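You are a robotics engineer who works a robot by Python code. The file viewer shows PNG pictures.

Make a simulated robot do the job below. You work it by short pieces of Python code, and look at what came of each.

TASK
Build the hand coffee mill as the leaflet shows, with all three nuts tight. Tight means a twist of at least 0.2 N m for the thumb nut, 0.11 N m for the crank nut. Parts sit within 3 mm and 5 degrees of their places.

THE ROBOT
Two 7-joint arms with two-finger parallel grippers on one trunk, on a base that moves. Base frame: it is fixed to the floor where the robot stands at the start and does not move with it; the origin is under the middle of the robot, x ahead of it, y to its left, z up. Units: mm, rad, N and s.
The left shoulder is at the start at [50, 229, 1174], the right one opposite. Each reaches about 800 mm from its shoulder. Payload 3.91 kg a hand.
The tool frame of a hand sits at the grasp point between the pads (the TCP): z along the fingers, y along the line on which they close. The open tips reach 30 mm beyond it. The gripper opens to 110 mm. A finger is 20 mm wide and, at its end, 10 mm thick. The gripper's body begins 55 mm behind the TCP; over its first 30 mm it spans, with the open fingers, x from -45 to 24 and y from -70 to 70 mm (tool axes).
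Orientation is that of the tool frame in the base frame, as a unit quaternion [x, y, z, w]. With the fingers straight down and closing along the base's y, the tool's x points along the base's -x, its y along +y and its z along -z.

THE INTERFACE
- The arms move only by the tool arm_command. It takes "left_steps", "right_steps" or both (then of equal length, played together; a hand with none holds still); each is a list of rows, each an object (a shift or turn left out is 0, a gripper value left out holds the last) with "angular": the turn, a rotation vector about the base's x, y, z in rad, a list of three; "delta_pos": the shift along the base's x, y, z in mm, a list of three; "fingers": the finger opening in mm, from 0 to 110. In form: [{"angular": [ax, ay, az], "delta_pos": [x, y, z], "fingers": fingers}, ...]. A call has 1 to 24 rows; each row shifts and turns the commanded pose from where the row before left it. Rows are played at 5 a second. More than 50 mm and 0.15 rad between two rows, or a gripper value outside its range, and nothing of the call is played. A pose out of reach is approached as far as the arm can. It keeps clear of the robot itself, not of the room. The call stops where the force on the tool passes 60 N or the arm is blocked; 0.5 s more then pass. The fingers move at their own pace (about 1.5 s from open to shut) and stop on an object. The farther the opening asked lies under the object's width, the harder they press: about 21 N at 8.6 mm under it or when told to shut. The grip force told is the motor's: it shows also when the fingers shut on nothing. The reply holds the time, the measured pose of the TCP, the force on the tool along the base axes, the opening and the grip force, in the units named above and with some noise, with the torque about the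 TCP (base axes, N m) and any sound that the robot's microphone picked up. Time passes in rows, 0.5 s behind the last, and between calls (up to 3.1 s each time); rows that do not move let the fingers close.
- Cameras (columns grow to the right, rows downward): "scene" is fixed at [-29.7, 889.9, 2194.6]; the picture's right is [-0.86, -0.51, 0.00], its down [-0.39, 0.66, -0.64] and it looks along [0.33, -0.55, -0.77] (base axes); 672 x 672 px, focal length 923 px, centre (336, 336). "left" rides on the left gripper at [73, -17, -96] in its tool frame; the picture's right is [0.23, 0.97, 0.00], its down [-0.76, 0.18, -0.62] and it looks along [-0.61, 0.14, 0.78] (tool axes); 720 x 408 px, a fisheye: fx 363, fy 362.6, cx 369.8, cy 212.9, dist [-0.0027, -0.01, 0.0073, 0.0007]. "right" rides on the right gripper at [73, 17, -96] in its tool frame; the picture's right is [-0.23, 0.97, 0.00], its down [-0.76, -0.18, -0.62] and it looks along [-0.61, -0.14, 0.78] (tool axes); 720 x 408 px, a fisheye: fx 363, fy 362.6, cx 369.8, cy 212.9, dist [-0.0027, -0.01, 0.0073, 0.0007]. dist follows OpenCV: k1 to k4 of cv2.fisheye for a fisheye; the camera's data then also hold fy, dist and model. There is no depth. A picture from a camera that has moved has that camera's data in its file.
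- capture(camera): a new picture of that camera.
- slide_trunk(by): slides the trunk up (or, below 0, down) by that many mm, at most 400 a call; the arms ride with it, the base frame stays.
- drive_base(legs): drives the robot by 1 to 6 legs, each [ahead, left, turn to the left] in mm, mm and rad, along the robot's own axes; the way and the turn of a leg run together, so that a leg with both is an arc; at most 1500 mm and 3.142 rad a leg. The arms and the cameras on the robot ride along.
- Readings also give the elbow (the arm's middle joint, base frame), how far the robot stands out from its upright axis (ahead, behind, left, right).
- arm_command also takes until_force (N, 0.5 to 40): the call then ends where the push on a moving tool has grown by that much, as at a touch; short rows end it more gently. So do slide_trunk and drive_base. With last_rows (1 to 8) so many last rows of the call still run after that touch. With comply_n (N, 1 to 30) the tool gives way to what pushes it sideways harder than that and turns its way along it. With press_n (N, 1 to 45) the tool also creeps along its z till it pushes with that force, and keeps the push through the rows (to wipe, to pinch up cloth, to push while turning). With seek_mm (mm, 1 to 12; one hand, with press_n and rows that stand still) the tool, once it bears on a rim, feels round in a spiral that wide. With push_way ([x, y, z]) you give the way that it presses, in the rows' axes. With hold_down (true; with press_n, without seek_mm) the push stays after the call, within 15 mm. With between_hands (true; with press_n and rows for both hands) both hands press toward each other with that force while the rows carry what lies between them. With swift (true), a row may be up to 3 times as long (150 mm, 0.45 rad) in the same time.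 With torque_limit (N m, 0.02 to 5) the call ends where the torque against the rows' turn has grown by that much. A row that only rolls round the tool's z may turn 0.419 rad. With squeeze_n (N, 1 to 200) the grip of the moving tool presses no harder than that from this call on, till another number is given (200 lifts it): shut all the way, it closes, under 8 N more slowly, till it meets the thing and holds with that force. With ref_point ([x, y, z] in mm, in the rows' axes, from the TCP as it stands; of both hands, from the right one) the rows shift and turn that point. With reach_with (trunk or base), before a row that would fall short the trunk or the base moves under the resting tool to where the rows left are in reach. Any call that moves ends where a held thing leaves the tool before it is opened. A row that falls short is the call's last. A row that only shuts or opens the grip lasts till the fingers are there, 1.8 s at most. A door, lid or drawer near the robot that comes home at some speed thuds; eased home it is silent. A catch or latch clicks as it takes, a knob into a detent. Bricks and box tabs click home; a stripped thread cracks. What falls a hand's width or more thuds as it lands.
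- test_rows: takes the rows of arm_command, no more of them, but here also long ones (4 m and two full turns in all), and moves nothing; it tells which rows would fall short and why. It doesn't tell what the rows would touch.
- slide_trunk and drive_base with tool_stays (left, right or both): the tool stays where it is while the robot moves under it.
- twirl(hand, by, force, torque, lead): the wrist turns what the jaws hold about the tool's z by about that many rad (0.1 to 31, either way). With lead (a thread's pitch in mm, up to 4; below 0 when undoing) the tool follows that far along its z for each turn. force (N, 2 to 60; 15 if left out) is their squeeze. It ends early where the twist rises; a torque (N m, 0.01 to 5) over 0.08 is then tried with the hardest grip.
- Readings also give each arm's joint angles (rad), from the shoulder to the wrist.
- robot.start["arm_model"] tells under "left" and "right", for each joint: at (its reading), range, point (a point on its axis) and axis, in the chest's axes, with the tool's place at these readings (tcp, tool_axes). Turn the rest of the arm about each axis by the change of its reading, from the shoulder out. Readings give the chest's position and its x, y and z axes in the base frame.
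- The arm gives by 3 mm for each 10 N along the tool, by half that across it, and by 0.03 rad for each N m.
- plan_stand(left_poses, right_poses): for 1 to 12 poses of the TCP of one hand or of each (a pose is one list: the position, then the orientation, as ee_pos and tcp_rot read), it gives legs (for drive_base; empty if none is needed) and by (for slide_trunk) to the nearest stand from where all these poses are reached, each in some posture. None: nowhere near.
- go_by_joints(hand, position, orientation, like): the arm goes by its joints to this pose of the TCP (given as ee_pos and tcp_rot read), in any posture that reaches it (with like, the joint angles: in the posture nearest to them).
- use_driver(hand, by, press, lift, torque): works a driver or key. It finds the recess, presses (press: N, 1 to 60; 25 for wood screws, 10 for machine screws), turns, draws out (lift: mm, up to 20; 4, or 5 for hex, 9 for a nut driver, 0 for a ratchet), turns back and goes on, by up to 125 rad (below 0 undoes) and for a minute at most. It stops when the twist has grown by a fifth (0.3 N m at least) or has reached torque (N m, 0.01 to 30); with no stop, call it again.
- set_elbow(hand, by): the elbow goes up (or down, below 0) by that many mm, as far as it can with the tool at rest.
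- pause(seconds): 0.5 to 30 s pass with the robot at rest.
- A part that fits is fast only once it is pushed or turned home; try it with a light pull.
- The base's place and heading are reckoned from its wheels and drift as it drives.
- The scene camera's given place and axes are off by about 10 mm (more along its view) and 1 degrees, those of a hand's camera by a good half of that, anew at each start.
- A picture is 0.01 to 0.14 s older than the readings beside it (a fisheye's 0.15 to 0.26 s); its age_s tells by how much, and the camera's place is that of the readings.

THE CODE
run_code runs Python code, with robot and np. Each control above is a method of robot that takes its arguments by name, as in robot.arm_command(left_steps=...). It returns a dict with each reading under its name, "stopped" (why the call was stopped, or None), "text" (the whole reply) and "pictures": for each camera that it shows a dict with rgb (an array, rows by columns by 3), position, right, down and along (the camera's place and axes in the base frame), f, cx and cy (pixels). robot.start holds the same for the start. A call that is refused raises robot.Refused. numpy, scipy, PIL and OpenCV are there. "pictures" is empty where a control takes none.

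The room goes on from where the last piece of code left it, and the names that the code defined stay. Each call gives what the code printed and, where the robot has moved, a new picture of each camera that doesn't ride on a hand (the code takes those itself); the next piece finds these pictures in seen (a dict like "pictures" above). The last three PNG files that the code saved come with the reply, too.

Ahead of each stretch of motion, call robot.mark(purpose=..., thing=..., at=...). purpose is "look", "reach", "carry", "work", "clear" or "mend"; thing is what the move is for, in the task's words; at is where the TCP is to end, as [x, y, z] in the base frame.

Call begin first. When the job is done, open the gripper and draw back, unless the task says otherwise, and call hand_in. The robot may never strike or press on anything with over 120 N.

Request:
begin()

```text
The code runs in /workdir/runs/start0.
t: 0.0
left_ee_pos: [463.8, 55.7, 1066.8]
left_tcp_rot: [0.0, 1.0, 0.0, 0.0]
left_contact_force: [0.0, -0.4, 0.9]
left_moment: [-0.01, -0.02, 0.03]
left_grip_width: 109.9
left_grasp_force: 0.0
left_joint angles: [1.695, 0.386, -1.47, 1.59, -1.452, 1.716, -1.922]
left_elbow: [341.8, 323.5, 1210.2]
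right_ee_pos: [302.3, -289.1, 1128.5]
right_tcp_rot: [0.001, 1.0, 0.001, 0.0]
right_contact_force: [-0.3, -0.6, -0.4]
right_moment: [0.02, 0.01, -0.02]
right_grip_width: 110.0
right_grasp_force: 0.1
right_joint angles: [0.07, 2.412, 0.154, 2.265, 2.381, -1.218, 0.579]
right_elbow: [52.4, -433.1, 1408.3]
trunk travel left (down, up): [-394.0, 109.0]
robot x, y, heading: [-3.6, -1.6, -0.002]
stands out: [508.0, 295.0, 388.0, 506.0]
chest position: [-0.6, -0.4, 1173.7]
chest axes: [[1.0, 0.0, 0.0], [0.0, 1.0, 0.0], [0.0, 0.0, 1.0]]
at 0 s; pictures: scene
```

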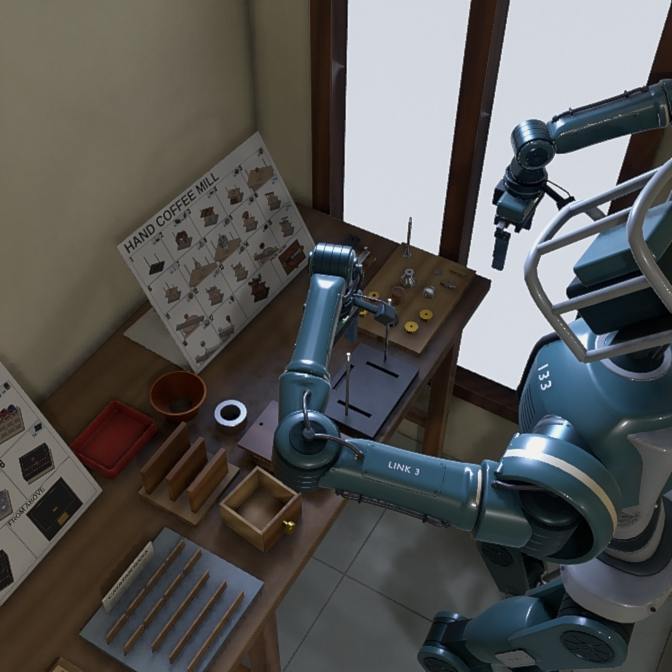

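```python
from PIL import Image
import numpy as np, cv2, os, json
print(robot.start.keys())
print(robot.start['arm_model'])
def cap(c):
    r=robot.capture(camera=c)
    return r['pictures'][c]
def save(p,name,scale=1,box=None):
    im=Image.fromarray(p['rgb'] if isinstance(p,dict) else p)
    if box: im=im.crop(box)
    if scale!=1: im=im.resize((int(im.width*scale),int(im.height*scale)),Image.LANCZOS)
    im.save(name)
S0=cap('scene');L0=cap('left');R0=cap('right')
print({k:v for k,v in L0.items() if k!='rgb'})
print({k:v for k,v in S0.items() if k!='rgb'})
save(L0,'l.png',2);save(R0,'r.png',2);save(S0,'s.png',5,(110,120,320,380))
```

```text
dict_keys(['stopped', 'text', 't', 'left_ee_pos', 'left_tcp_rot', 'left_contact_force', 'left_moment', 'left_grip_width', 'left_grasp_force', 'left_joint angles', 'left_elbow', 'right_ee_pos', 'right_tcp_rot', 'right_contact_force', 'right_moment', 'right_grip_width', 'right_grasp_force', 'right_joint angles', 'right_elbow', 'trunk travel left (down, up)', 'robot x, y, heading', 'stands out', 'chest position', 'chest axes', 'pictures', 'arm_model'])
{'left': {'at': [1.69437, 0.38485, -1.46992, 1.59017, -1.45229, 1.71514, -1.92126], 'range': [[-1.15192, 2.96706], [-0.40143, 2.56563], [-2.56563, 2.56563], [0.03491, 2.51327], [-2.86234, 2.86234], [-2.00713, 2.00713], [-3.00197, 3.00197]], 'point': [[50.0, 164.6, 0.0], [50.0, 229.0, 0.0], [135.5, 263.9, 10.6], [342.3, 327.0, 38.3], [393.5, 244.9, 54.5], [463.0, 55.3, 83.8], [463.0, 55.3, 28.8]], 'axis': [[0.0, -1.0, 0.0], [-0.1232, 0.0, 0.9924], [-0.9198, -0.3755, -0.1142], [0.1601, -0.0934, -0.9827], [-0.3404, 0.9292, -0.1438], [0.939, 0.344, 0.0], [-0.0001, 0.0, 1.0]], 'slides': [False, False, False, False, False, False, False], 'tcp': [463.0, 55.3, -106.2], 'tool_axes': [[-1.0, -0.0007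, -0.0001], [-0.0007, 1.0, 0.0], [0.0001, 0.0, -1.0]]}, 'right': {'at': [0.06981, 2.41152, 0.15324, 2.26491, 2.38133, -1.21894, 0.57945], 'range': [[-1.15192, 2.96706], [-0.40143, 2.56563], [-2.56563, 2.56563], [0.03491, 2.51327], [-2.86234, 2.86234], [-2.00713, 2.00713], [-3.00197, 3.00197]], 'point': [[50.0, -164.6, 0.0], [50.0, -229.0, 0.0], [45.2, -291.0, 69.1], [53.5, -433.5, 233.8], [140.6, -392.9, 214.4], [300.9, -288.1, 144.1], [300.9, -288.1, 89.1]], 'axis': [[0.0, -1.0, 0.0], [-0.9976, 0.0, -0.0697], [-0.0519, -0.6669, 0.7433], [-0.1982, 0.7364, 0.6469], [0.7856, 0.514, -0.3445], [0.5476, -0.8368, 0.0001], [0.0003, 0.0, -1.0]], 'slides': [False, False, False, False, False, False, False], 'tcp': [300.9, -288.1, -45.9], 'tool_axes': [[-1.0, 0.0001, -0.0003], [0.0001, 1.0, 0.0], [0.0003, 0.0, -1.0]]}}
{'position': array([ 389.4,   38.7, 1163.4]), 'right': array([-2.273e-01,  9.739e-01, -1.000e-04]), 'down': array([0.7618, 0.1779, 0.6228]), 'along': array([ 0.6065,  0.1414, -0.7823]), 'f': 363.0, 'cx': 369.8, 'cy': 212.9, 'fy': 362.6, 'dist': array([-0.0027, -0.01  ,  0.0073,  0.0007]), 'model': 'fisheye', 'age_s': 0.234}
{'position': array([ -29.7,  889.9, 2194.6]), 'right': array([-0.86  , -0.5103,  0.    ]), 'down': array([-0.3913,  0.6595, -0.6419]), 'along': array([ 0.3275, -0.552 , -0.7668]), 'f': 923.2, 'cx': 336.0, 'cy': 336.0, 'age_s': 0.102}
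at 0 s; pictures: l.png, r.png, s.png
```

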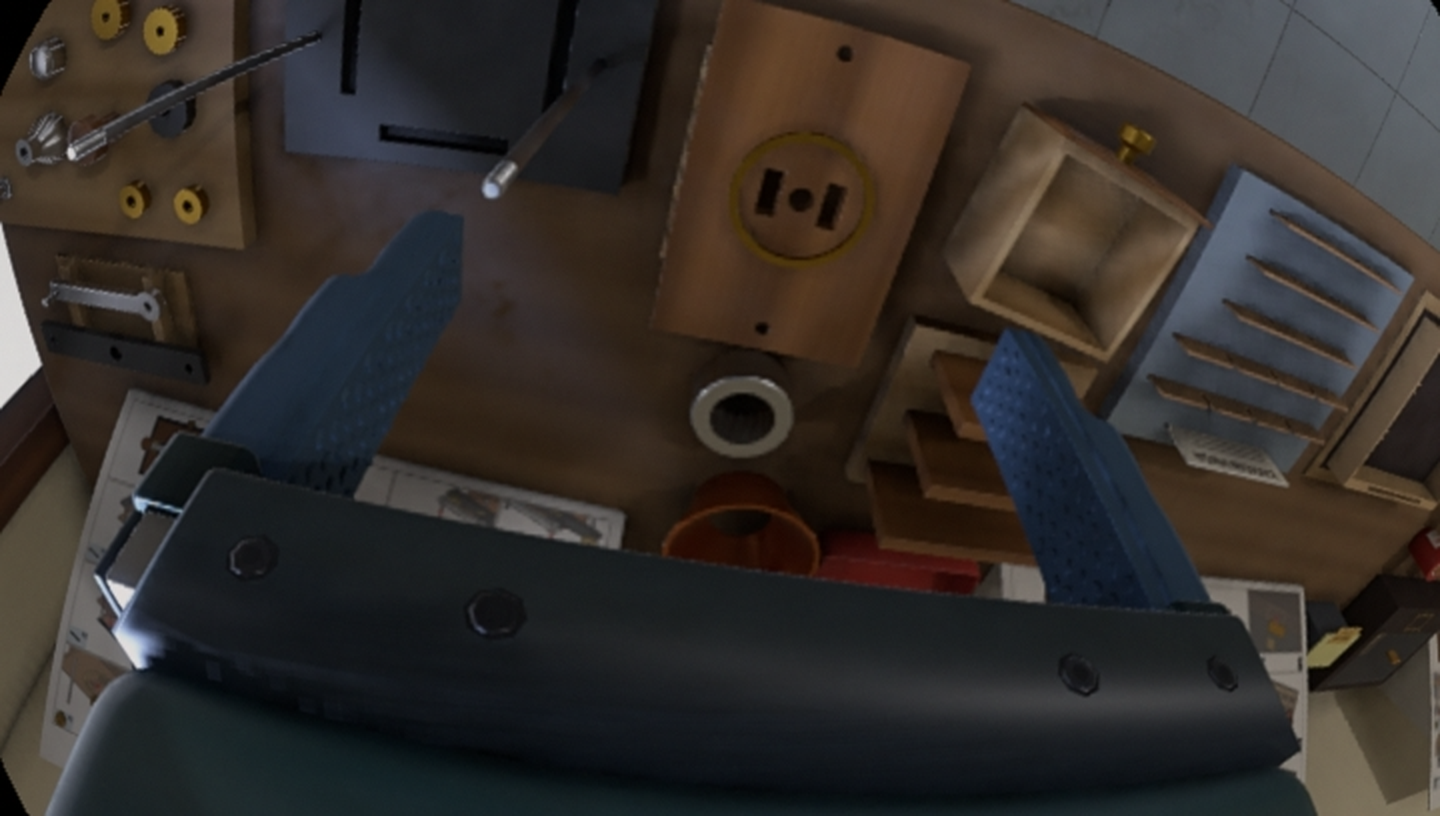

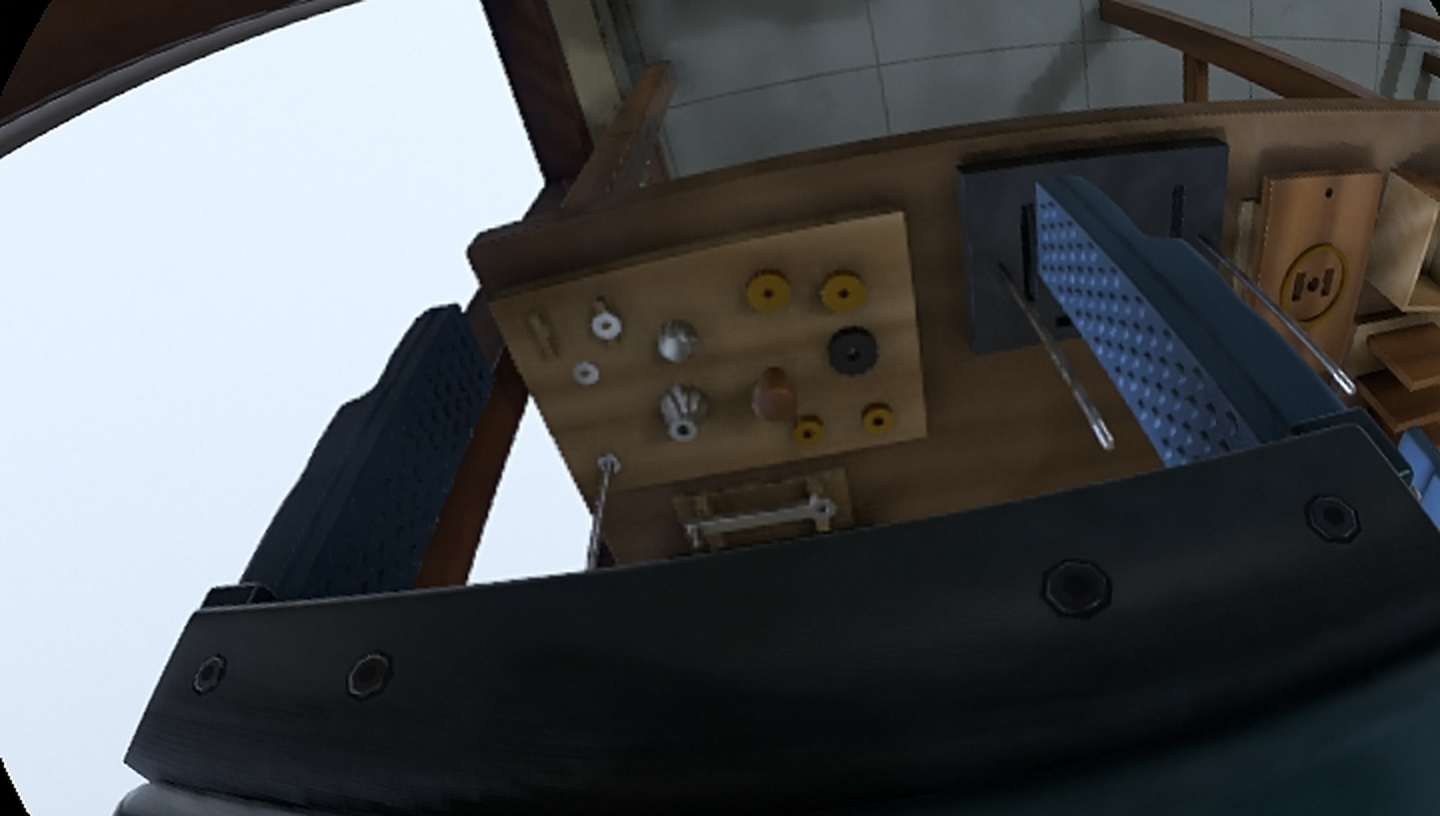

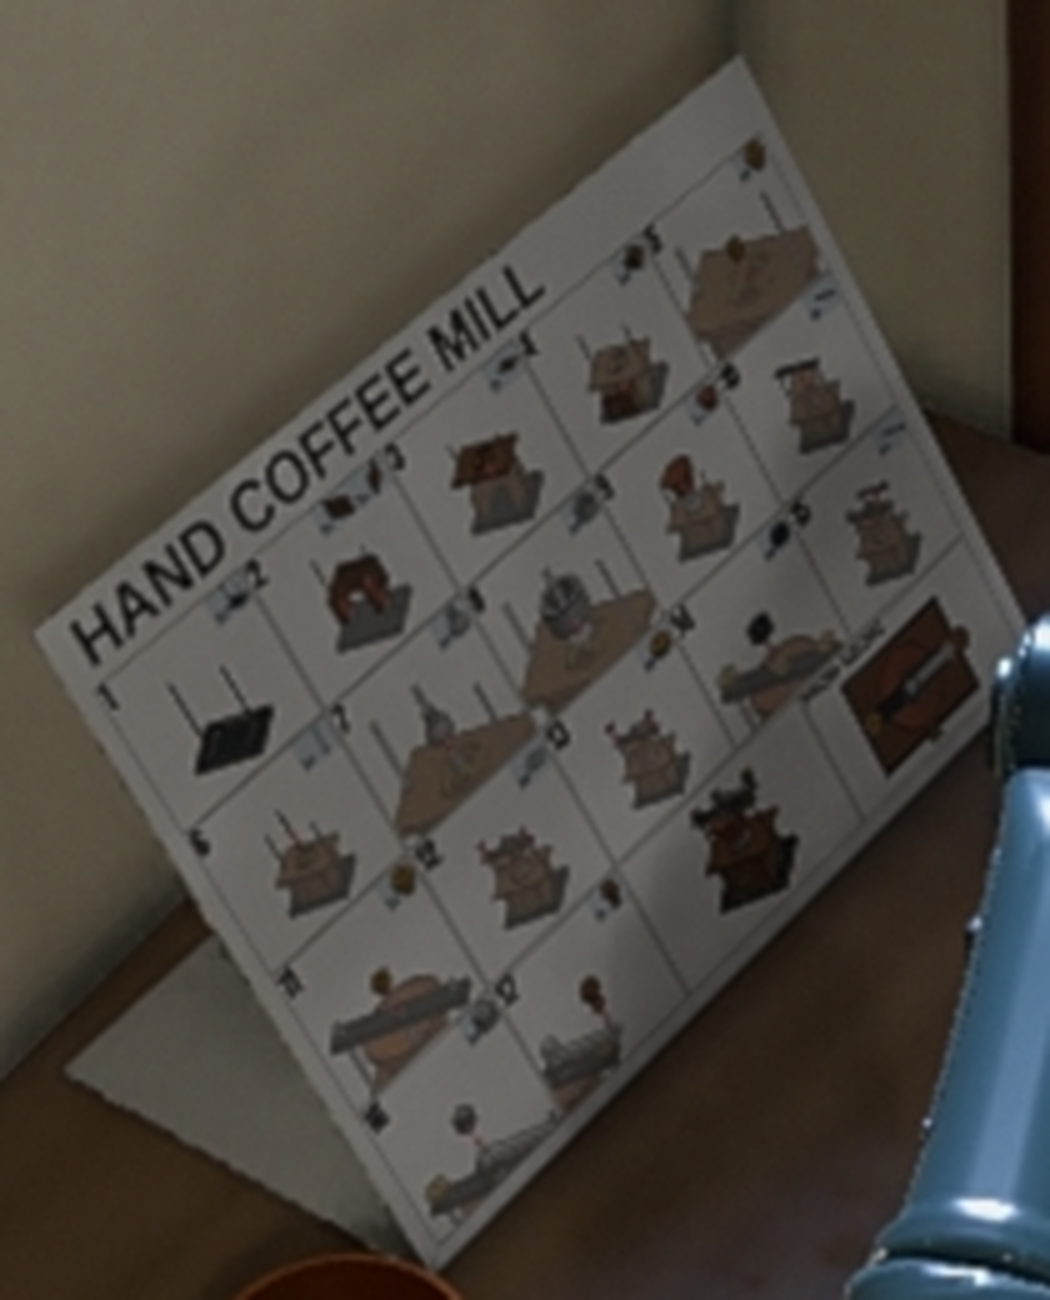

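```python
from scipy.spatial.transform import Rotation as Rot
def ray(p,u,v):
    x=(u-p['cx'])/p['f']; y=(v-p['cy'])/p.get('fy',p['f'])
    if p.get('model')=='fisheye':
        k=p['dist']; td=np.hypot(x,y); t=td
        for _ in range(20):
            f=t*(1+k[0]*t**2+k[1]*t**4+k[2]*t**6+k[3]*t**8)-td
            df=1+3*k[0]*t**2+5*k[1]*t**4+7*k[2]*t**6+9*k[3]*t**8
            t-=f/df
        s=np.sin(t)/max(td,1e-9)
        d=np.array([x*s,y*s,np.cos(t)])
    else: d=np.array([x,y,1.]); d/=np.linalg.norm(d)
    w=d[0]*np.array(p['right'])+d[1]*np.array(p['down'])+d[2]*np.array(p['along'])
    return np.array(p['position'],float),w/np.linalg.norm(w)
def proj(p,P):
    P=np.asarray(P,float); d=P-np.array(p['position'])
    x=d@np.array(p['right']);y=d@np.array(p['down']);z=d@np.array(p['along'])
    if p.get('model')=='fisheye':
        k=p['dist']; r=np.hypot(x,y); t=np.arctan2(r,z)
        td=t*(1+k[0]*t**2+k[1]*t**4+k[2]*t**6+k[3]*t**8)
        s=td/np.maximum(r,1e-9)
        return np.stack([p['cx']+p['f']*x*s,p['cy']+p['fy']*y*s],-1)
    return np.stack([p['cx']+p['f']*x/z,p['cy']+p['f']*y/z],-1)
def onz(p,u,v,z):
    o,d=ray(p,u,v); return o+d*(z-o[2])/d[2]
def tri(*obs):
    A=np.zeros((3,3));b=np.zeros(3);rs=[]
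    for p,u,v in obs:
        o,d=ray(p,u,v);M=np.eye(3)-np.outer(d,d);A+=M;b+=M@o;rs.append((o,M))
    X=np.linalg.solve(A,b)
    return X.round(1),[round(float(np.linalg.norm(M@(X-o))),1) for o,M in rs]
def avg(c,n=6):
    ps=[cap(c) for _ in range(n)]
    p=dict(ps[-1]); p['rgb']=np.mean([q['rgb'].astype(float) for q in ps],0).round().astype(np.uint8)
    return p
np.set_printoptions(suppress=True,precision=2,linewidth=150)
print('nut1',tri((L0,80,15.5),(R0,421.5,146),(S0,411,327)))
print('nut2',tri((L0,54,8.5),(R0,384,145),(S0,426,315)))
print('hole lid',tri((L0,400.5,100),(R0,657,142)))
print('rod top R',tri((L0,37,76.5),(R0,553.5,222),(S0,387,301)))
print('rod top L',tri((L0,246,95),(R0,674,195),(S0,349,354)))
print('rod bot R',tri((L0,160,18),(R0,501,132),(S0,386,361)))
print('rod bot L',tri((L0,300,32),(R0,600,119),(S0,347,417)))
S0=avg('scene',8);L0=avg('left',4);R0=avg('right',4)
save(S0,'s.png',4,(230,200,500,470)); save(S0,'s2.png',4,(60,350,340,620))
print(robot.pause.__doc__)
```

```text
nut1 (array([ 458.4, -252.7,  800.5]), [29.3, 5.8, 33.8])
nut2 (array([ 447.1, -298.2,  800.8]), [28.7, 7.6, 35.1])
hole lid (array([495.4,  95.6, 843. ]), [5.1, 5.1])
rod top R (array([ 462.8, -140.5,  979.2]), [24.9, 8.8, 30.8])
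rod top L (array([464.1,   7.4, 973.6]), [21.3, 8.9, 22.6])
rod bot R (array([ 463.1, -147.5,  790.7]), [26.3, 4.7, 25.9])
rod bot L (array([465.5,   8.4, 782.9]), [25.2, 12.3, 21.0])
None
at 0 s; pictures: s.png, s2.png
```

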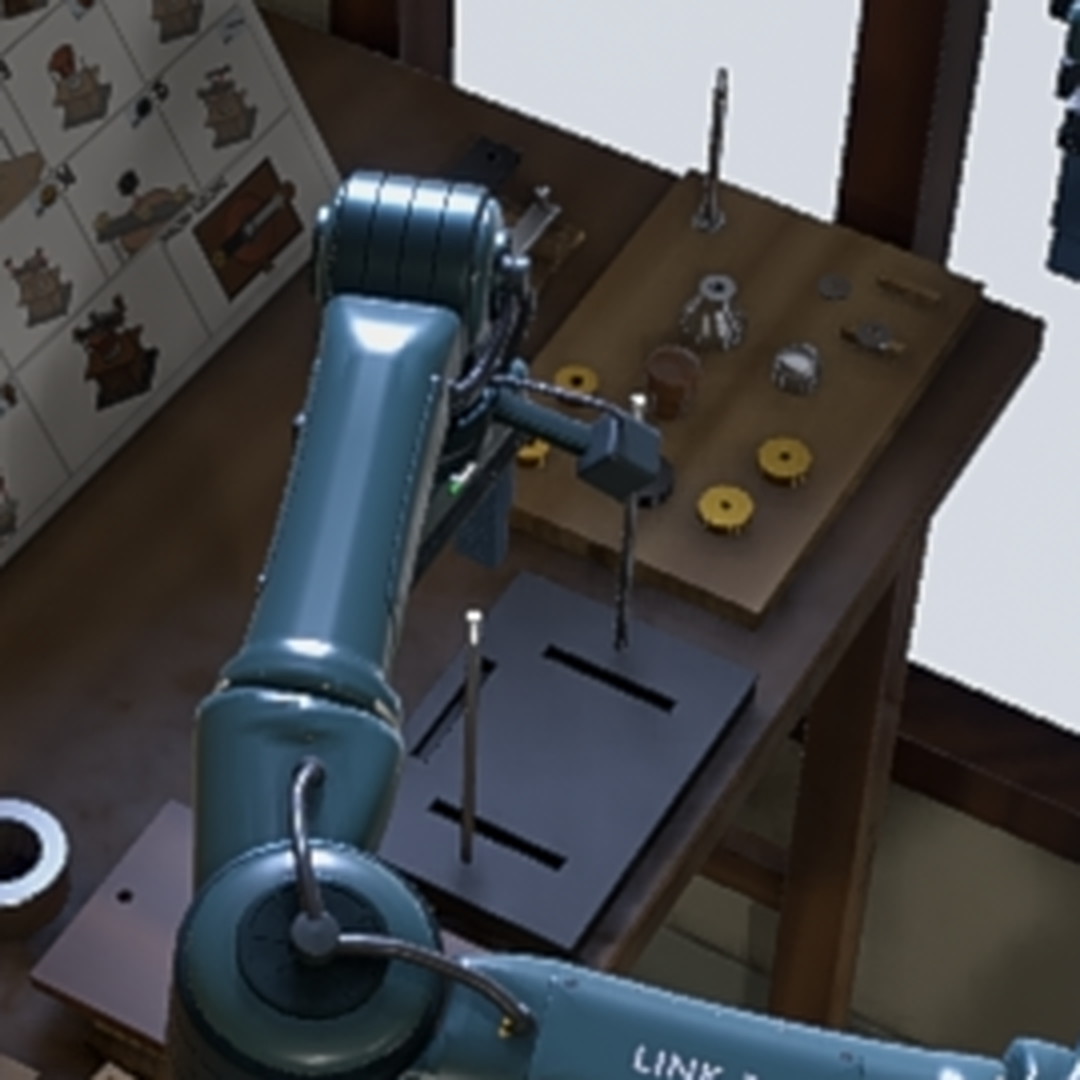

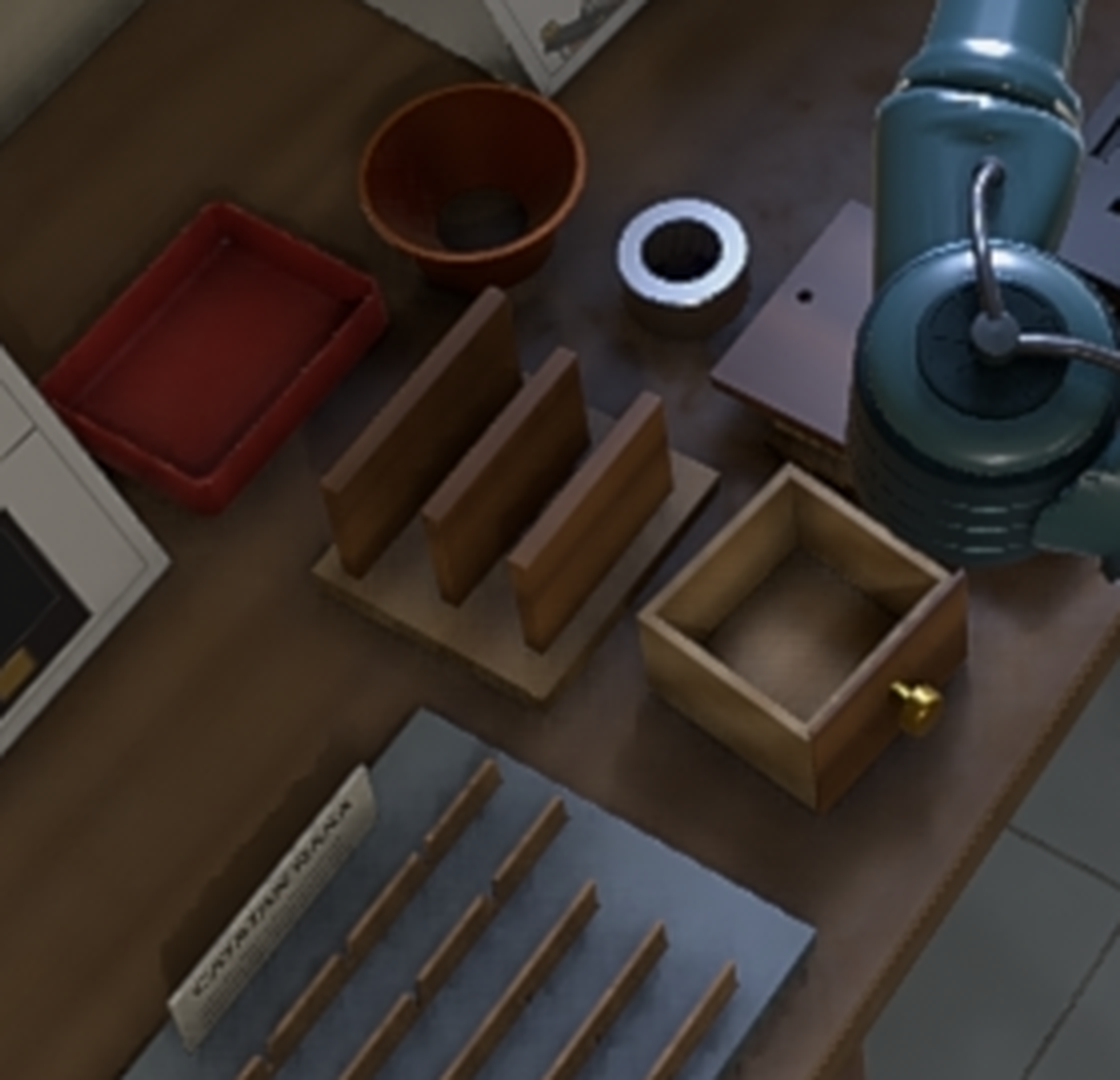

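```python
pts={'nut1':((80,15.5),(421.5,146),(411.3,327)),
'nut2':((54,8.5),(384,145),(426,314.5)),
'rodtopR':((37,76.5),(553.5,222),(389.6,300.5)),
'rodtopL':((246,95),(674,195),(348.5,354.5)),
'rodbotR':((160,18),(501,132),(385,361)),
'rodbotL':((300,32),(600,119),(346.7,415)),
'bush1':((94.5,102),(438.5,209),(362.5,313)),
'bush2':((67,100),(404,215),(374,295)),
'cone':((12.5,76),(341,215),(409,271.5)),
}
XX=[];UU=[]
for k,(l,r,s) in pts.items():
    X,e=tri((L0,*l),(R0,*r)); print(k,X,e,proj(S0,X)-s); XX.append(X);UU.append(s)
for z in (770,790,810):
    print(z,onz(L0,312,257,z),onz(L0,65.5,195.5,z))
```

```text
nut1 [ 449.9 -259.6  832.7] [4.6, 4.6] [ 12.26 -26.98]
nut2 [ 439.9 -304.6  830.8] [4.8, 4.8] [ 12.16 -26.23]
rodtopR [ 456.9 -155.1  996.6] [3.0, 3.0] [ 10.44 -26.2 ]
rodtopL [456.5  -6.7 996.5] [3.2, 3.2] [ 10.63 -25.84]
rodbotR [ 454.4 -155.4  824.5] [5.0, 5.0] [ 11.52 -24.66]
rodbotL [454.4  -8.4 827.2] [4.9, 4.9] [ 12.11 -27.02]
bush1 [ 555.8 -249.9  828.6] [4.2, 4.2] [ 12.1  -28.37]
bush2 [ 556.8 -299.6  827.4] [4.5, 4.5] [ 11.94 -25.36]
cone [ 518.3 -379.7  850.2] [3.6, 3.6] [ 12.31 -26.68]
770 [800.43  42.12 770.  ] [ 778.14 -421.49  770.  ]
790 [779.53  41.95 790.  ] [ 758.38 -398.09  790.  ]
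810 [758.64  41.77 810.  ] [ 738.61 -374.69  810.  ]
at 0 s; pictures: none, as the robot has not moved
```

```python
from scipy.optimize import least_squares
XX=np.array(XX);UU=np.array(UU)
def adj(p,x):
    q=dict(p);R=Rot.from_rotvec(x[:3])
    for k in('right','down','along'): q[k]=R.apply(p[k])
    q['position']=np.array(p['position'])+x[3:6]
    return q
s=least_squares(lambda x:np.r_[(proj(adj(S0,x),XX)-UU).ravel(),x[3:]/10,x[:3]/0.017],np.zeros(6))
print(s.x,s.fun)
SX=s.x
SC=adj(S0,SX)
for nm,uv in dict(BL=(197,374),).items(): print(nm,onz(SC,*uv,812))
BL=onz(SC,197,374,812)
for nm,uv in dict(TL=(117,246),TR=(258,131)).items():
    for z in (1050,1070,1090,1110): 
        P=onz(SC,*uv,z);print(nm,P,np.linalg.norm(P-BL))
print(robot.start['text'] if 0 else '')
```

```text
[-0.03 -0.   -0.01  5.53  3.09  0.73] [ 0.39 -0.64  0.16  0.18 -1.02  0.23 -0.56  0.42 -0.16  1.59  0.6  -0.7   0.32 -2.08  0.08  1.01  0.25 -0.1   0.55  0.31  0.07 -1.81 -0.17 -0.55]
BL [756.52  45.63 812.  ]
TL [ 921.22   22.53 1050.  ] 290.3545171805464
TL [ 904.71   37.73 1070.  ] 297.63914163397675
TL [ 888.21   52.93 1090.  ] 307.7003994262804
TL [ 871.7    68.13 1110.  ] 320.27671968251803
TR [ 893.63 -397.87 1050.  ] 521.666475090395
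TR [ 877.61 -375.33 1070.  ] 508.36171621783075
TR [ 861.58 -352.79 1090.  ] 497.0485961890179
TR [ 845.55 -330.25 1110.  ] 487.8656870552008
at 0 s; pictures: none, as the robot has not moved
```

```python
def T2(l,s): return tri((L0,*l),(SC,*s))
s2=lambda x,y:(60+x/4-.5+.125,350+y/4-.5+.125)
l2=lambda x,y:(x/2-.25,y/2-.25)
print('ring top',T2(l2(742,415),s2(682,251)))
print('hopper rim',T2(l2(741,549),s2(472,173)))
print('lid hole far',T2(l2(762,328),s2(805,296)))
print('lid corner',T2(l2(860,366),s2(712,377)))
print('drawer knob',T2(l2(1135,138),s2(920,707)))
print('drawer c1',T2(l2(968,300),s2(790,463)))
print('drawer c2',T2(l2(1106,361),s2(638,617)))
print('wall1 r',T2(l2(958,436),s2(655,396)))
print('wall2 r',T2(l2(922,492),s2(567,351)))
print('wall3 r',T2(l2(878,543),s2(497,290)))
for nm,uv,z in (('w1l',(519,565),905),('w2l',(432,517),905),('w3l',(331,487),905)): print(nm,onz(SC,*s2(*uv),z))
print('table edge',onz(R0,*l2(480,245),812),onz(R0,*l2(1200,108),812))
print('plate',onz(R0,*l2(960,168),826),onz(R0,*l2(1228,143),826),onz(L0,*l2(286,150),826),onz(L0,*l2(620,188),826))
print('crank',onz(R0,*l2(822,510),835),onz(R0,*l2(693,528),835),'bridge',onz(L0,*l2(116,353),835))
print('shaft',tri((R0,*l2(608,464)),(SC,230+708/4,200+220/4)))
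print(robot.plan_stand(left_poses=[[720,80,860,0,1,0,0],[680,220,890,0,1,0,0],[455,-80,1050,0,1,0,0]],right_poses=[[680,-300,835,0,1,0,0],[455,-80,1050,0,1,0,0]]))
```

```text
ring top (array([641.5,  98.5, 827.8]), [0.3, 0.3])
hopper rim (array([741.9, 120.5, 842.1]), [1.9, 1.9])
lid hole far (array([576.9,  94.4, 834.3]), [0.5, 0.5])
lid corner (array([588. , 152.8, 834.1]), [0.3, 0.3])
drawer knob (array([419.4, 247.6, 836. ]), [0.2, 0.2])
drawer c1 (array([523.6, 185.3, 857. ]), [0.3, 0.3])
drawer c2 (array([536.7, 280.5, 855.6]), [0.4, 0.4])
wall1 r (array([583.6, 199.3, 883.9]), [2.7, 2.7])
wall2 r (array([629.7, 198. , 880.3]), [1.2, 1.2])
wall3 r (array([673.9, 187.9, 881.3]), [0.6, 0.6])
w1l [571.04 307.8  905.  ]
w2l [615.17 307.34 905.  ]
w3l [659.67 316.81 905.  ]
table edge [ 366.37 -475.81  812.  ] [361.97  -3.39 812.  ]
plate [ 379.78 -177.09  826.  ] [382.4   11.18 826.  ] [ 522.44 -179.02  826.  ] [519.21   8.65 826.  ]
crank [ 624.28 -300.66  835.  ] [ 621.2  -401.62  835.  ] bridge [ 680.04 -350.19  835.  ]
shaft (array([ 557.9, -452.2,  817.9]), [0.7, 0.7])
{'stopped': None, 'text': 'legs: [[225.0, 0.0, 0.0], [0.0, 0.0, -0.262]]\nby: -100.0', 'legs': [[225.0, 0.0, 0.0], [0.0, 0.0, -0.262]], 'by': -100.0, 'pictures': {}}
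at 0 s; pictures: scene
```

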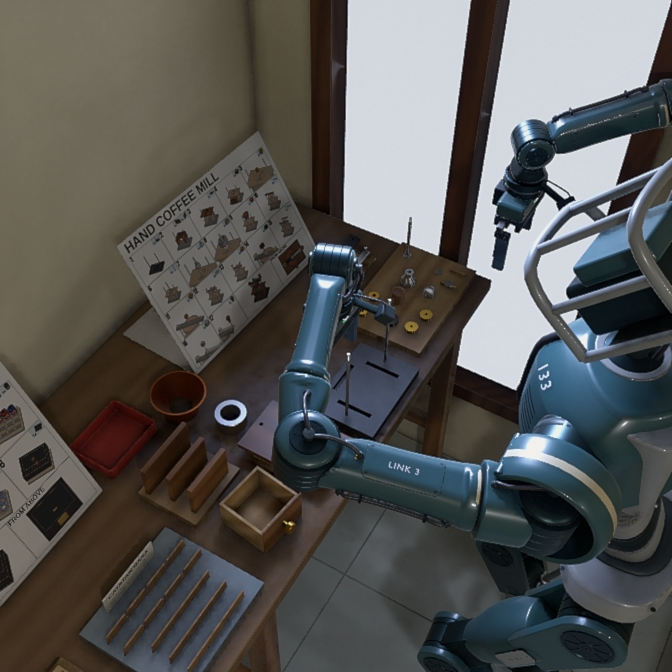

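```python
save(S0,'s.png',3,(330,330,672,672))
for nm,uv,z in (('wheel',(420,660),80),('wheel2',(480,560),80),('tableleg',(268,640),300),('legR',(432,455),0)):
    print(nm,onz(SC,*uv,z))
for z in (700,800,900):
    for x in (0,100,150,200): print(x,z,proj(SC,[x,0,z]),end='; ')
    print()
D=[0,1,0,0]
for L,Rr in (([[700,120,850]+D],None),([[675,250,870]+D],None),(None,[[680,-350,820]+D]),(None,[[558,-452,900]+D,[558,-452,1050]+D]),([[455,-80,1120]+D],None),(None,[[455,-80,1150]+D])):
    kw={}
    if L: kw['left_poses']=L
    if Rr: kw['right_poses']=Rr
    print(L,Rr,robot.plan_stand(**kw)['text'].replace('\n',' '))
```

```text
wheel [216.    32.95  80.  ]
wheel2 [ 201.   -274.41   80.  ]
tableleg [488.86 247.26 300.  ]
legR [ 464.   -551.35    0.  ]
0 700 [565.13 565.26]; 100 700 [513.05 539.71]; 150 700 [487.77 527.3 ]; 200 700 [462.96 515.13]; 
0 800 [576.82 537.17]; 100 800 [522.08 510.99]; 150 800 [495.53 498.3 ]; 200 800 [469.51 485.86]; 
0 900 [589.7  506.27]; 100 900 [531.99 479.46]; 150 900 [504.05 466.49]; 200 900 [476.69 453.78]; 
[[700, 120, 850, 0, 1, 0, 0]] None legs: [[225.0, 0.0, 0.0]] by: 0.0
[[675, 250, 870, 0, 1, 0, 0]] None legs: [[150.0, 0.0, 0.0]] by: 0.0
None [[680, -350, 820, 0, 1, 0, 0]] legs: [[150.0, -75.0, 0.0]] by: -100.0
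None [[558, -452, 900, 0, 1, 0, 0], [558, -452, 1050, 0, 1, 0, 0]] legs: [[75.0, -75.0, 0.0]] by: 0.0
[[455, -80, 1120, 0, 1, 0, 0]] None legs: [[75.0, 0.0, 0.0]] by: 0.0
None [[455, -80, 1150, 0, 1, 0, 0]] legs: [] by: 0.0
at 0 s; pictures: scene, s.png
```

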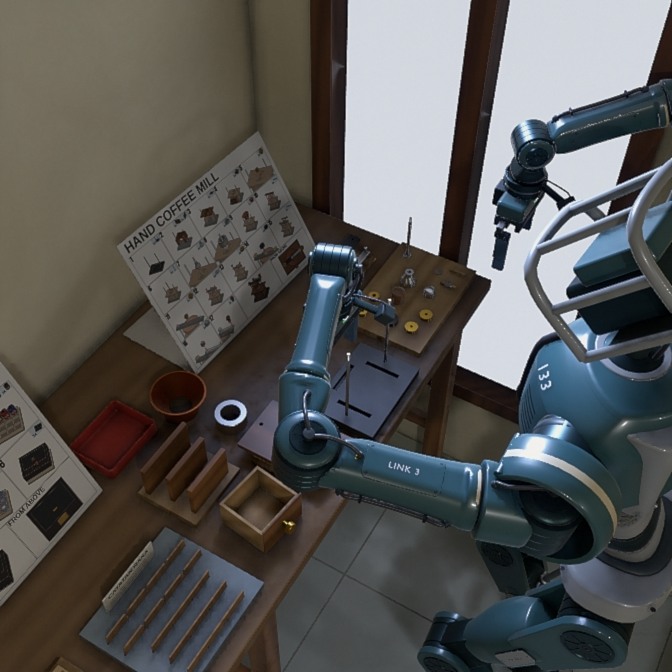

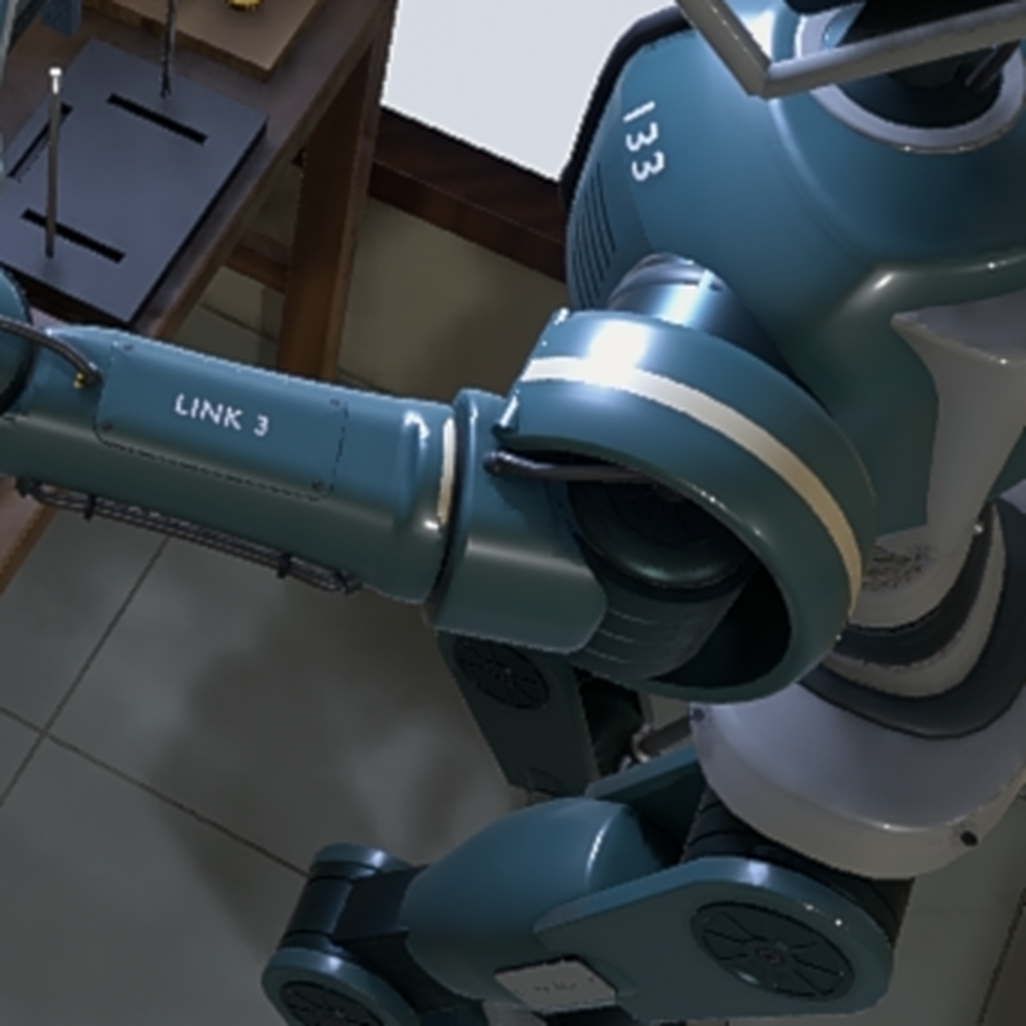

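```python
print(onz(R0,*l2(612,10),0),onz(R0,*l2(645,62),0),onz(R0,*l2(675,170),0))
print('legs',onz(R0,*l2(660,65),0),onz(R0,*l2(1110,8),0))
for y in (-600,-650,-700,-750):
    o,d=ray(SC,490,380);print(y,o+d*(y-o[1])/d[1]); o,d=ray(R0,*l2(515,90));print('   ',o+d*(y-o[1])/d[1])
save(R0,'r.png',3,(220,0,720,200))
```

```text
[ 291.6  -501.61    0.  ] [ 394.11 -473.54    0.  ] [ 595.71 -475.89    0.  ]
legs [ 405.82 -450.87    0.  ] [423.05 335.33   0.  ]
-600 [ 358.66 -600.    356.4 ]
    [ 340.21 -600.    292.97]
-650 [ 371.48 -650.    294.81]
    [ 357.18 -650.    150.92]
-700 [ 384.31 -700.    233.23]
    [ 374.15 -700.      8.86]
-750 [ 397.13 -750.    171.64]
    [ 391.12 -750.   -133.19]
at 0 s; pictures: r.png
```

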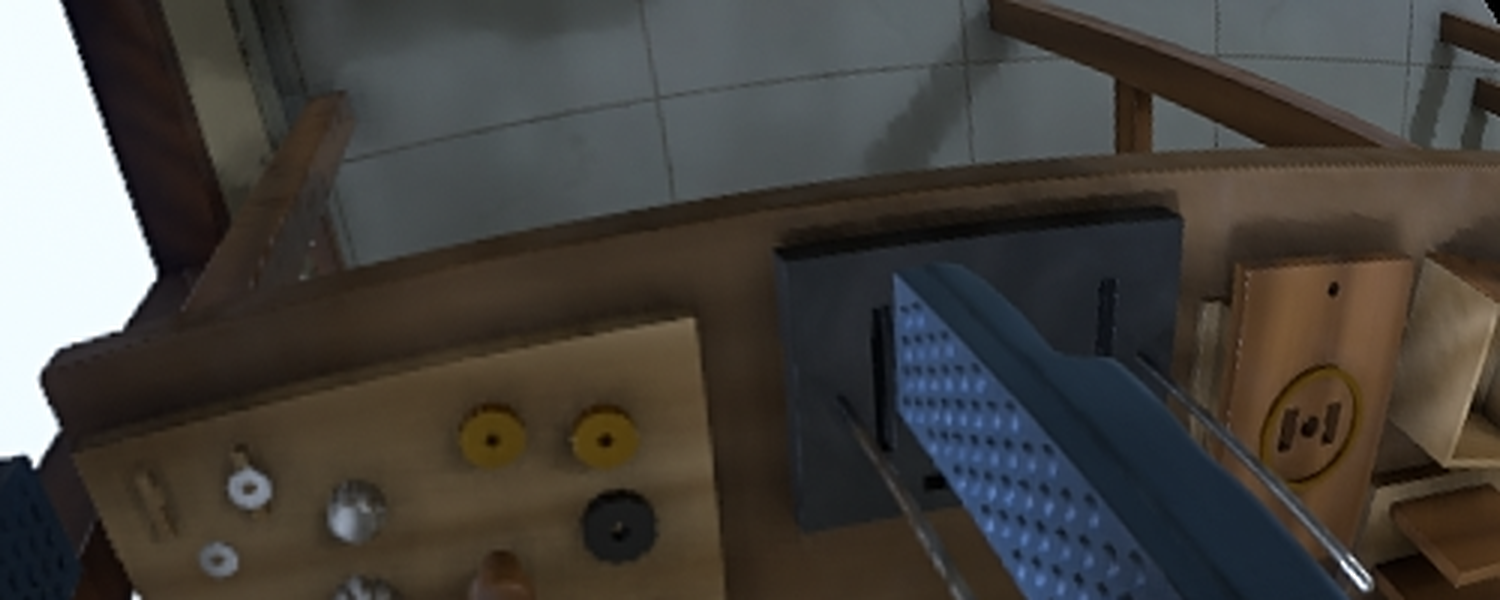

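```python
z3=lambda x,y:(220+x/3,y/3)
for x in (285,255,228,165,65):
    o,d=ray(R0,*z3(x,5)); print(x,'floor y',(o+d*(-o[2]/d[2])).round(), 'slope',d[1]/d[2])
# lines along x: intersect in the y-z plane
def yz(a,b):
    (o1,d1),(o2,d2)=a,b
    t=np.linalg.solve(np.array([d1[1:],-d2[1:]]).T,o2[1:]-o1[1:]); return (o1+t[0]*d1)[1:]
s3=lambda x,y:(330+x/3,330+y/3)
print('pane bottom',yz(ray(R0,*z3(65,5)),ray(SC,*s3(470,147))))
print('frame bottom',yz(ray(R0,*z3(165,5)),ray(SC,*s3(470,238))))
print('table right edge',tri((R0,*l2(470,248)),(SC,230+1040/4,200+322/4)))
print('tray corner',tri((R0,*l2(490,298)),(SC,230+982/4,200+284/4)))
save(S0,'s.png',3,(290,0,672,440))
```

```text
285 floor y [ 290. -470.    0.] slope 0.16123839038586485
255 floor y [ 281. -501.    0.] slope 0.18690134204669276
228 floor y [ 272. -529.    0.] slope 0.2101172575488201
165 floor y [ 250. -596.    0.] slope 0.2648689608172877
65 floor y [ 210. -706.    0.] slope 0.3541376892026639
pane bottom [-564.75  398.19]
frame bottom [-498.25  370.95]
table right edge (array([ 374.2, -490.9,  799. ]), [3.3, 3.3])
tray corner (array([ 407.8, -485.4,  814. ]), [3.8, 3.8])
at 0 s; pictures: s.png
```

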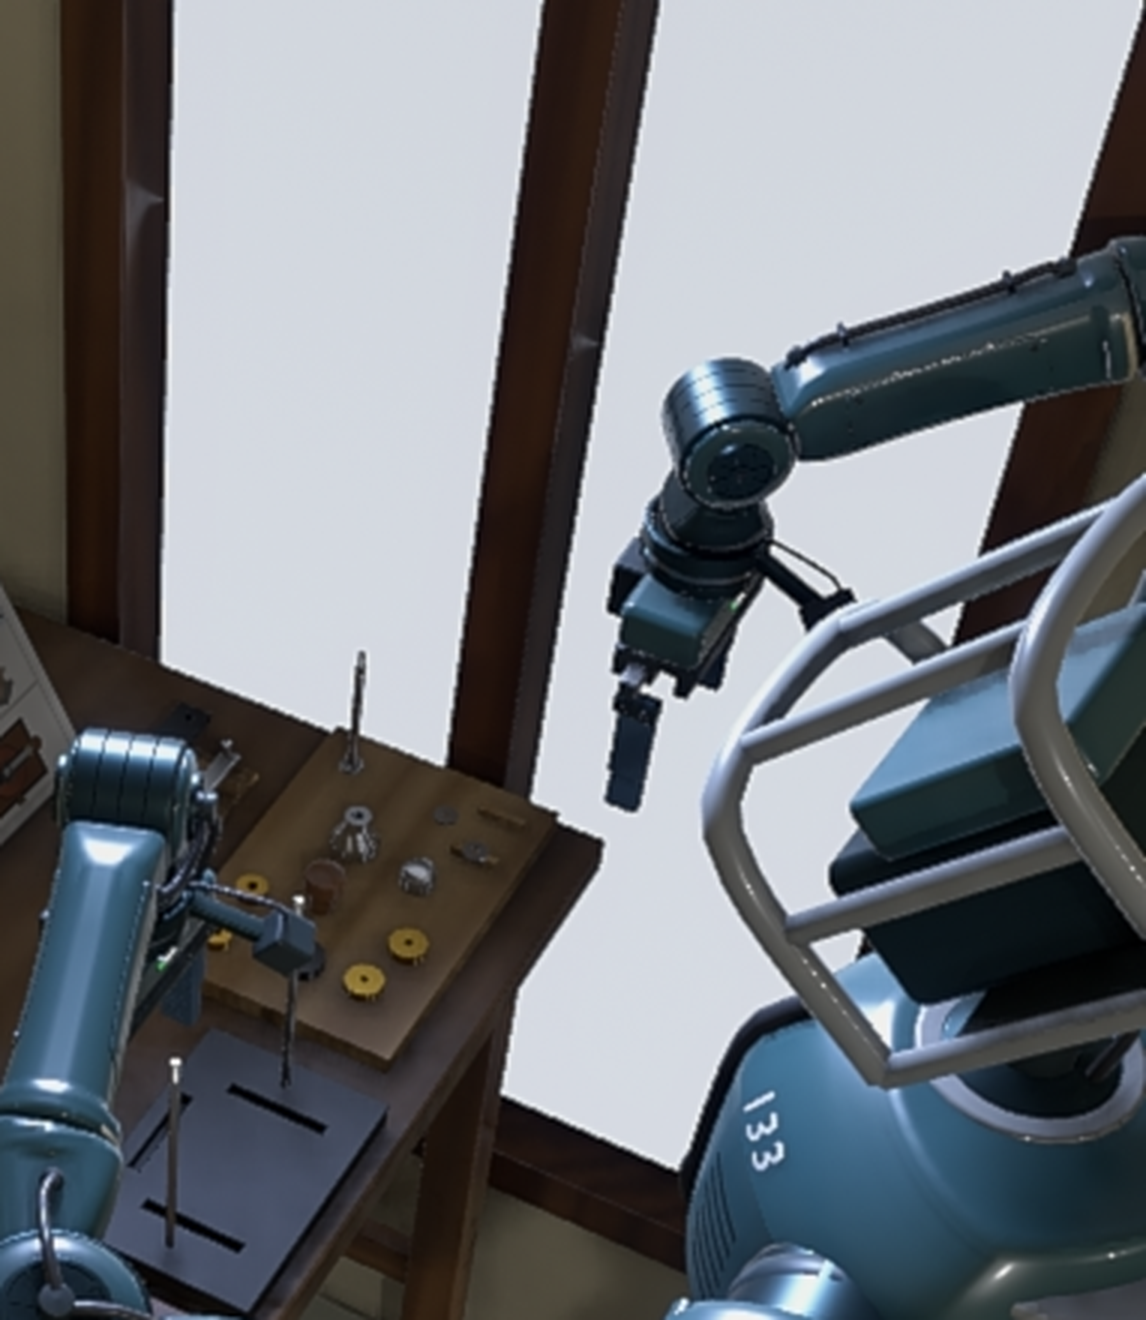

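```python
w3=lambda x,y:(290+x/3,y/3)
def ony(p,u,v,y):
    o,d=ray(p,u,v); return (o+d*(y-o[1])/d[1]).round()
for nm,uv in dict(farframe_l=(65,300),farframe_r=(123,300),far_in=(168,300),mull_l=(508,300),mull_r=(578,300),mull_in=(612,300),near_l=(1070,250),near_r=(1085,480)).items():
    print(nm,ony(SC,*w3(*uv),-500),ony(SC,*w3(*uv),-565))
AM=robot.start['arm_model']
def fk(hand,q):
    m=AM[hand]; R=np.eye(3); t=np.zeros(3); pts=[];axs=[]
    for i in range(7):
        p=R@np.array(m['point'][i])+t; a=R@np.array(m['axis'][i]); a/=np.linalg.norm(a)
        pts.append(p);axs.append(a)
        Ri=Rot.from_rotvec(a*(q[i]-m['at'][i])).as_matrix()
        R=Ri@R; t=Ri@(t-p)+p
    return R@np.array(m['tcp'])+t, R@np.array(m['tool_axes']).T, np.array(pts),np.array(axs)
def ik(hand,P,Rm,q0,chest,w=0.3):
    m=AM[hand];lo,hi=np.array(m['range']).T
    def f(q):
        p,R,_,_=fk(hand,q)
        return np.r_[p+chest-P,200*Rot.from_matrix(R@Rm.T).as_rotvec(),w*(q-q0)]
    s=least_squares(f,np.clip(q0,lo+.031,hi-.031),bounds=(lo+.03,hi-.03))
    return s.x,np.linalg.norm(s.fun[:6]),fk(hand,s.x)[2]+chest
r=robot.test_rows(right_steps=[{'delta_pos':[300,100,-50]}]);print(r)
```

```text
farframe_l [ 826. -500. 1089.] [ 866. -565. 1038.]
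farframe_r [ 780. -500. 1106.] [ 817. -565. 1055.]
far_in [ 745. -500. 1118.] [ 781. -565. 1068.]
mull_l [ 504. -500. 1203.] [ 528. -565. 1156.]
mull_r [ 459. -500. 1218.] [ 481. -565. 1173.]
mull_in [ 437. -500. 1226.] [ 459. -565. 1181.]
near_l [ 185. -500. 1347.] [ 194. -565. 1307.]
near_r [ 138. -500. 1210.] [ 146. -565. 1164.]
{'stopped': None, 'text': 'right hand would fall short: row 1 (row 1: joint 1, 2 at its end (1 is at the shoulder); short by 62.0 mm and 0.0 rad; another posture of the arm reaches the last pose; with reach_with the robot looks for a place from which the rows are in reach)', 'right hand would fall short': 'row 1 (row 1: joint 1, 2 at its end (1 is at the shoulder); short by 62.0 mm and 0.0 rad; another posture of the arm reaches the last pose; with reach_with the robot looks for a place from which the rows are in reach)', 'pictures': {}}
at 0 s; pictures: scene
```

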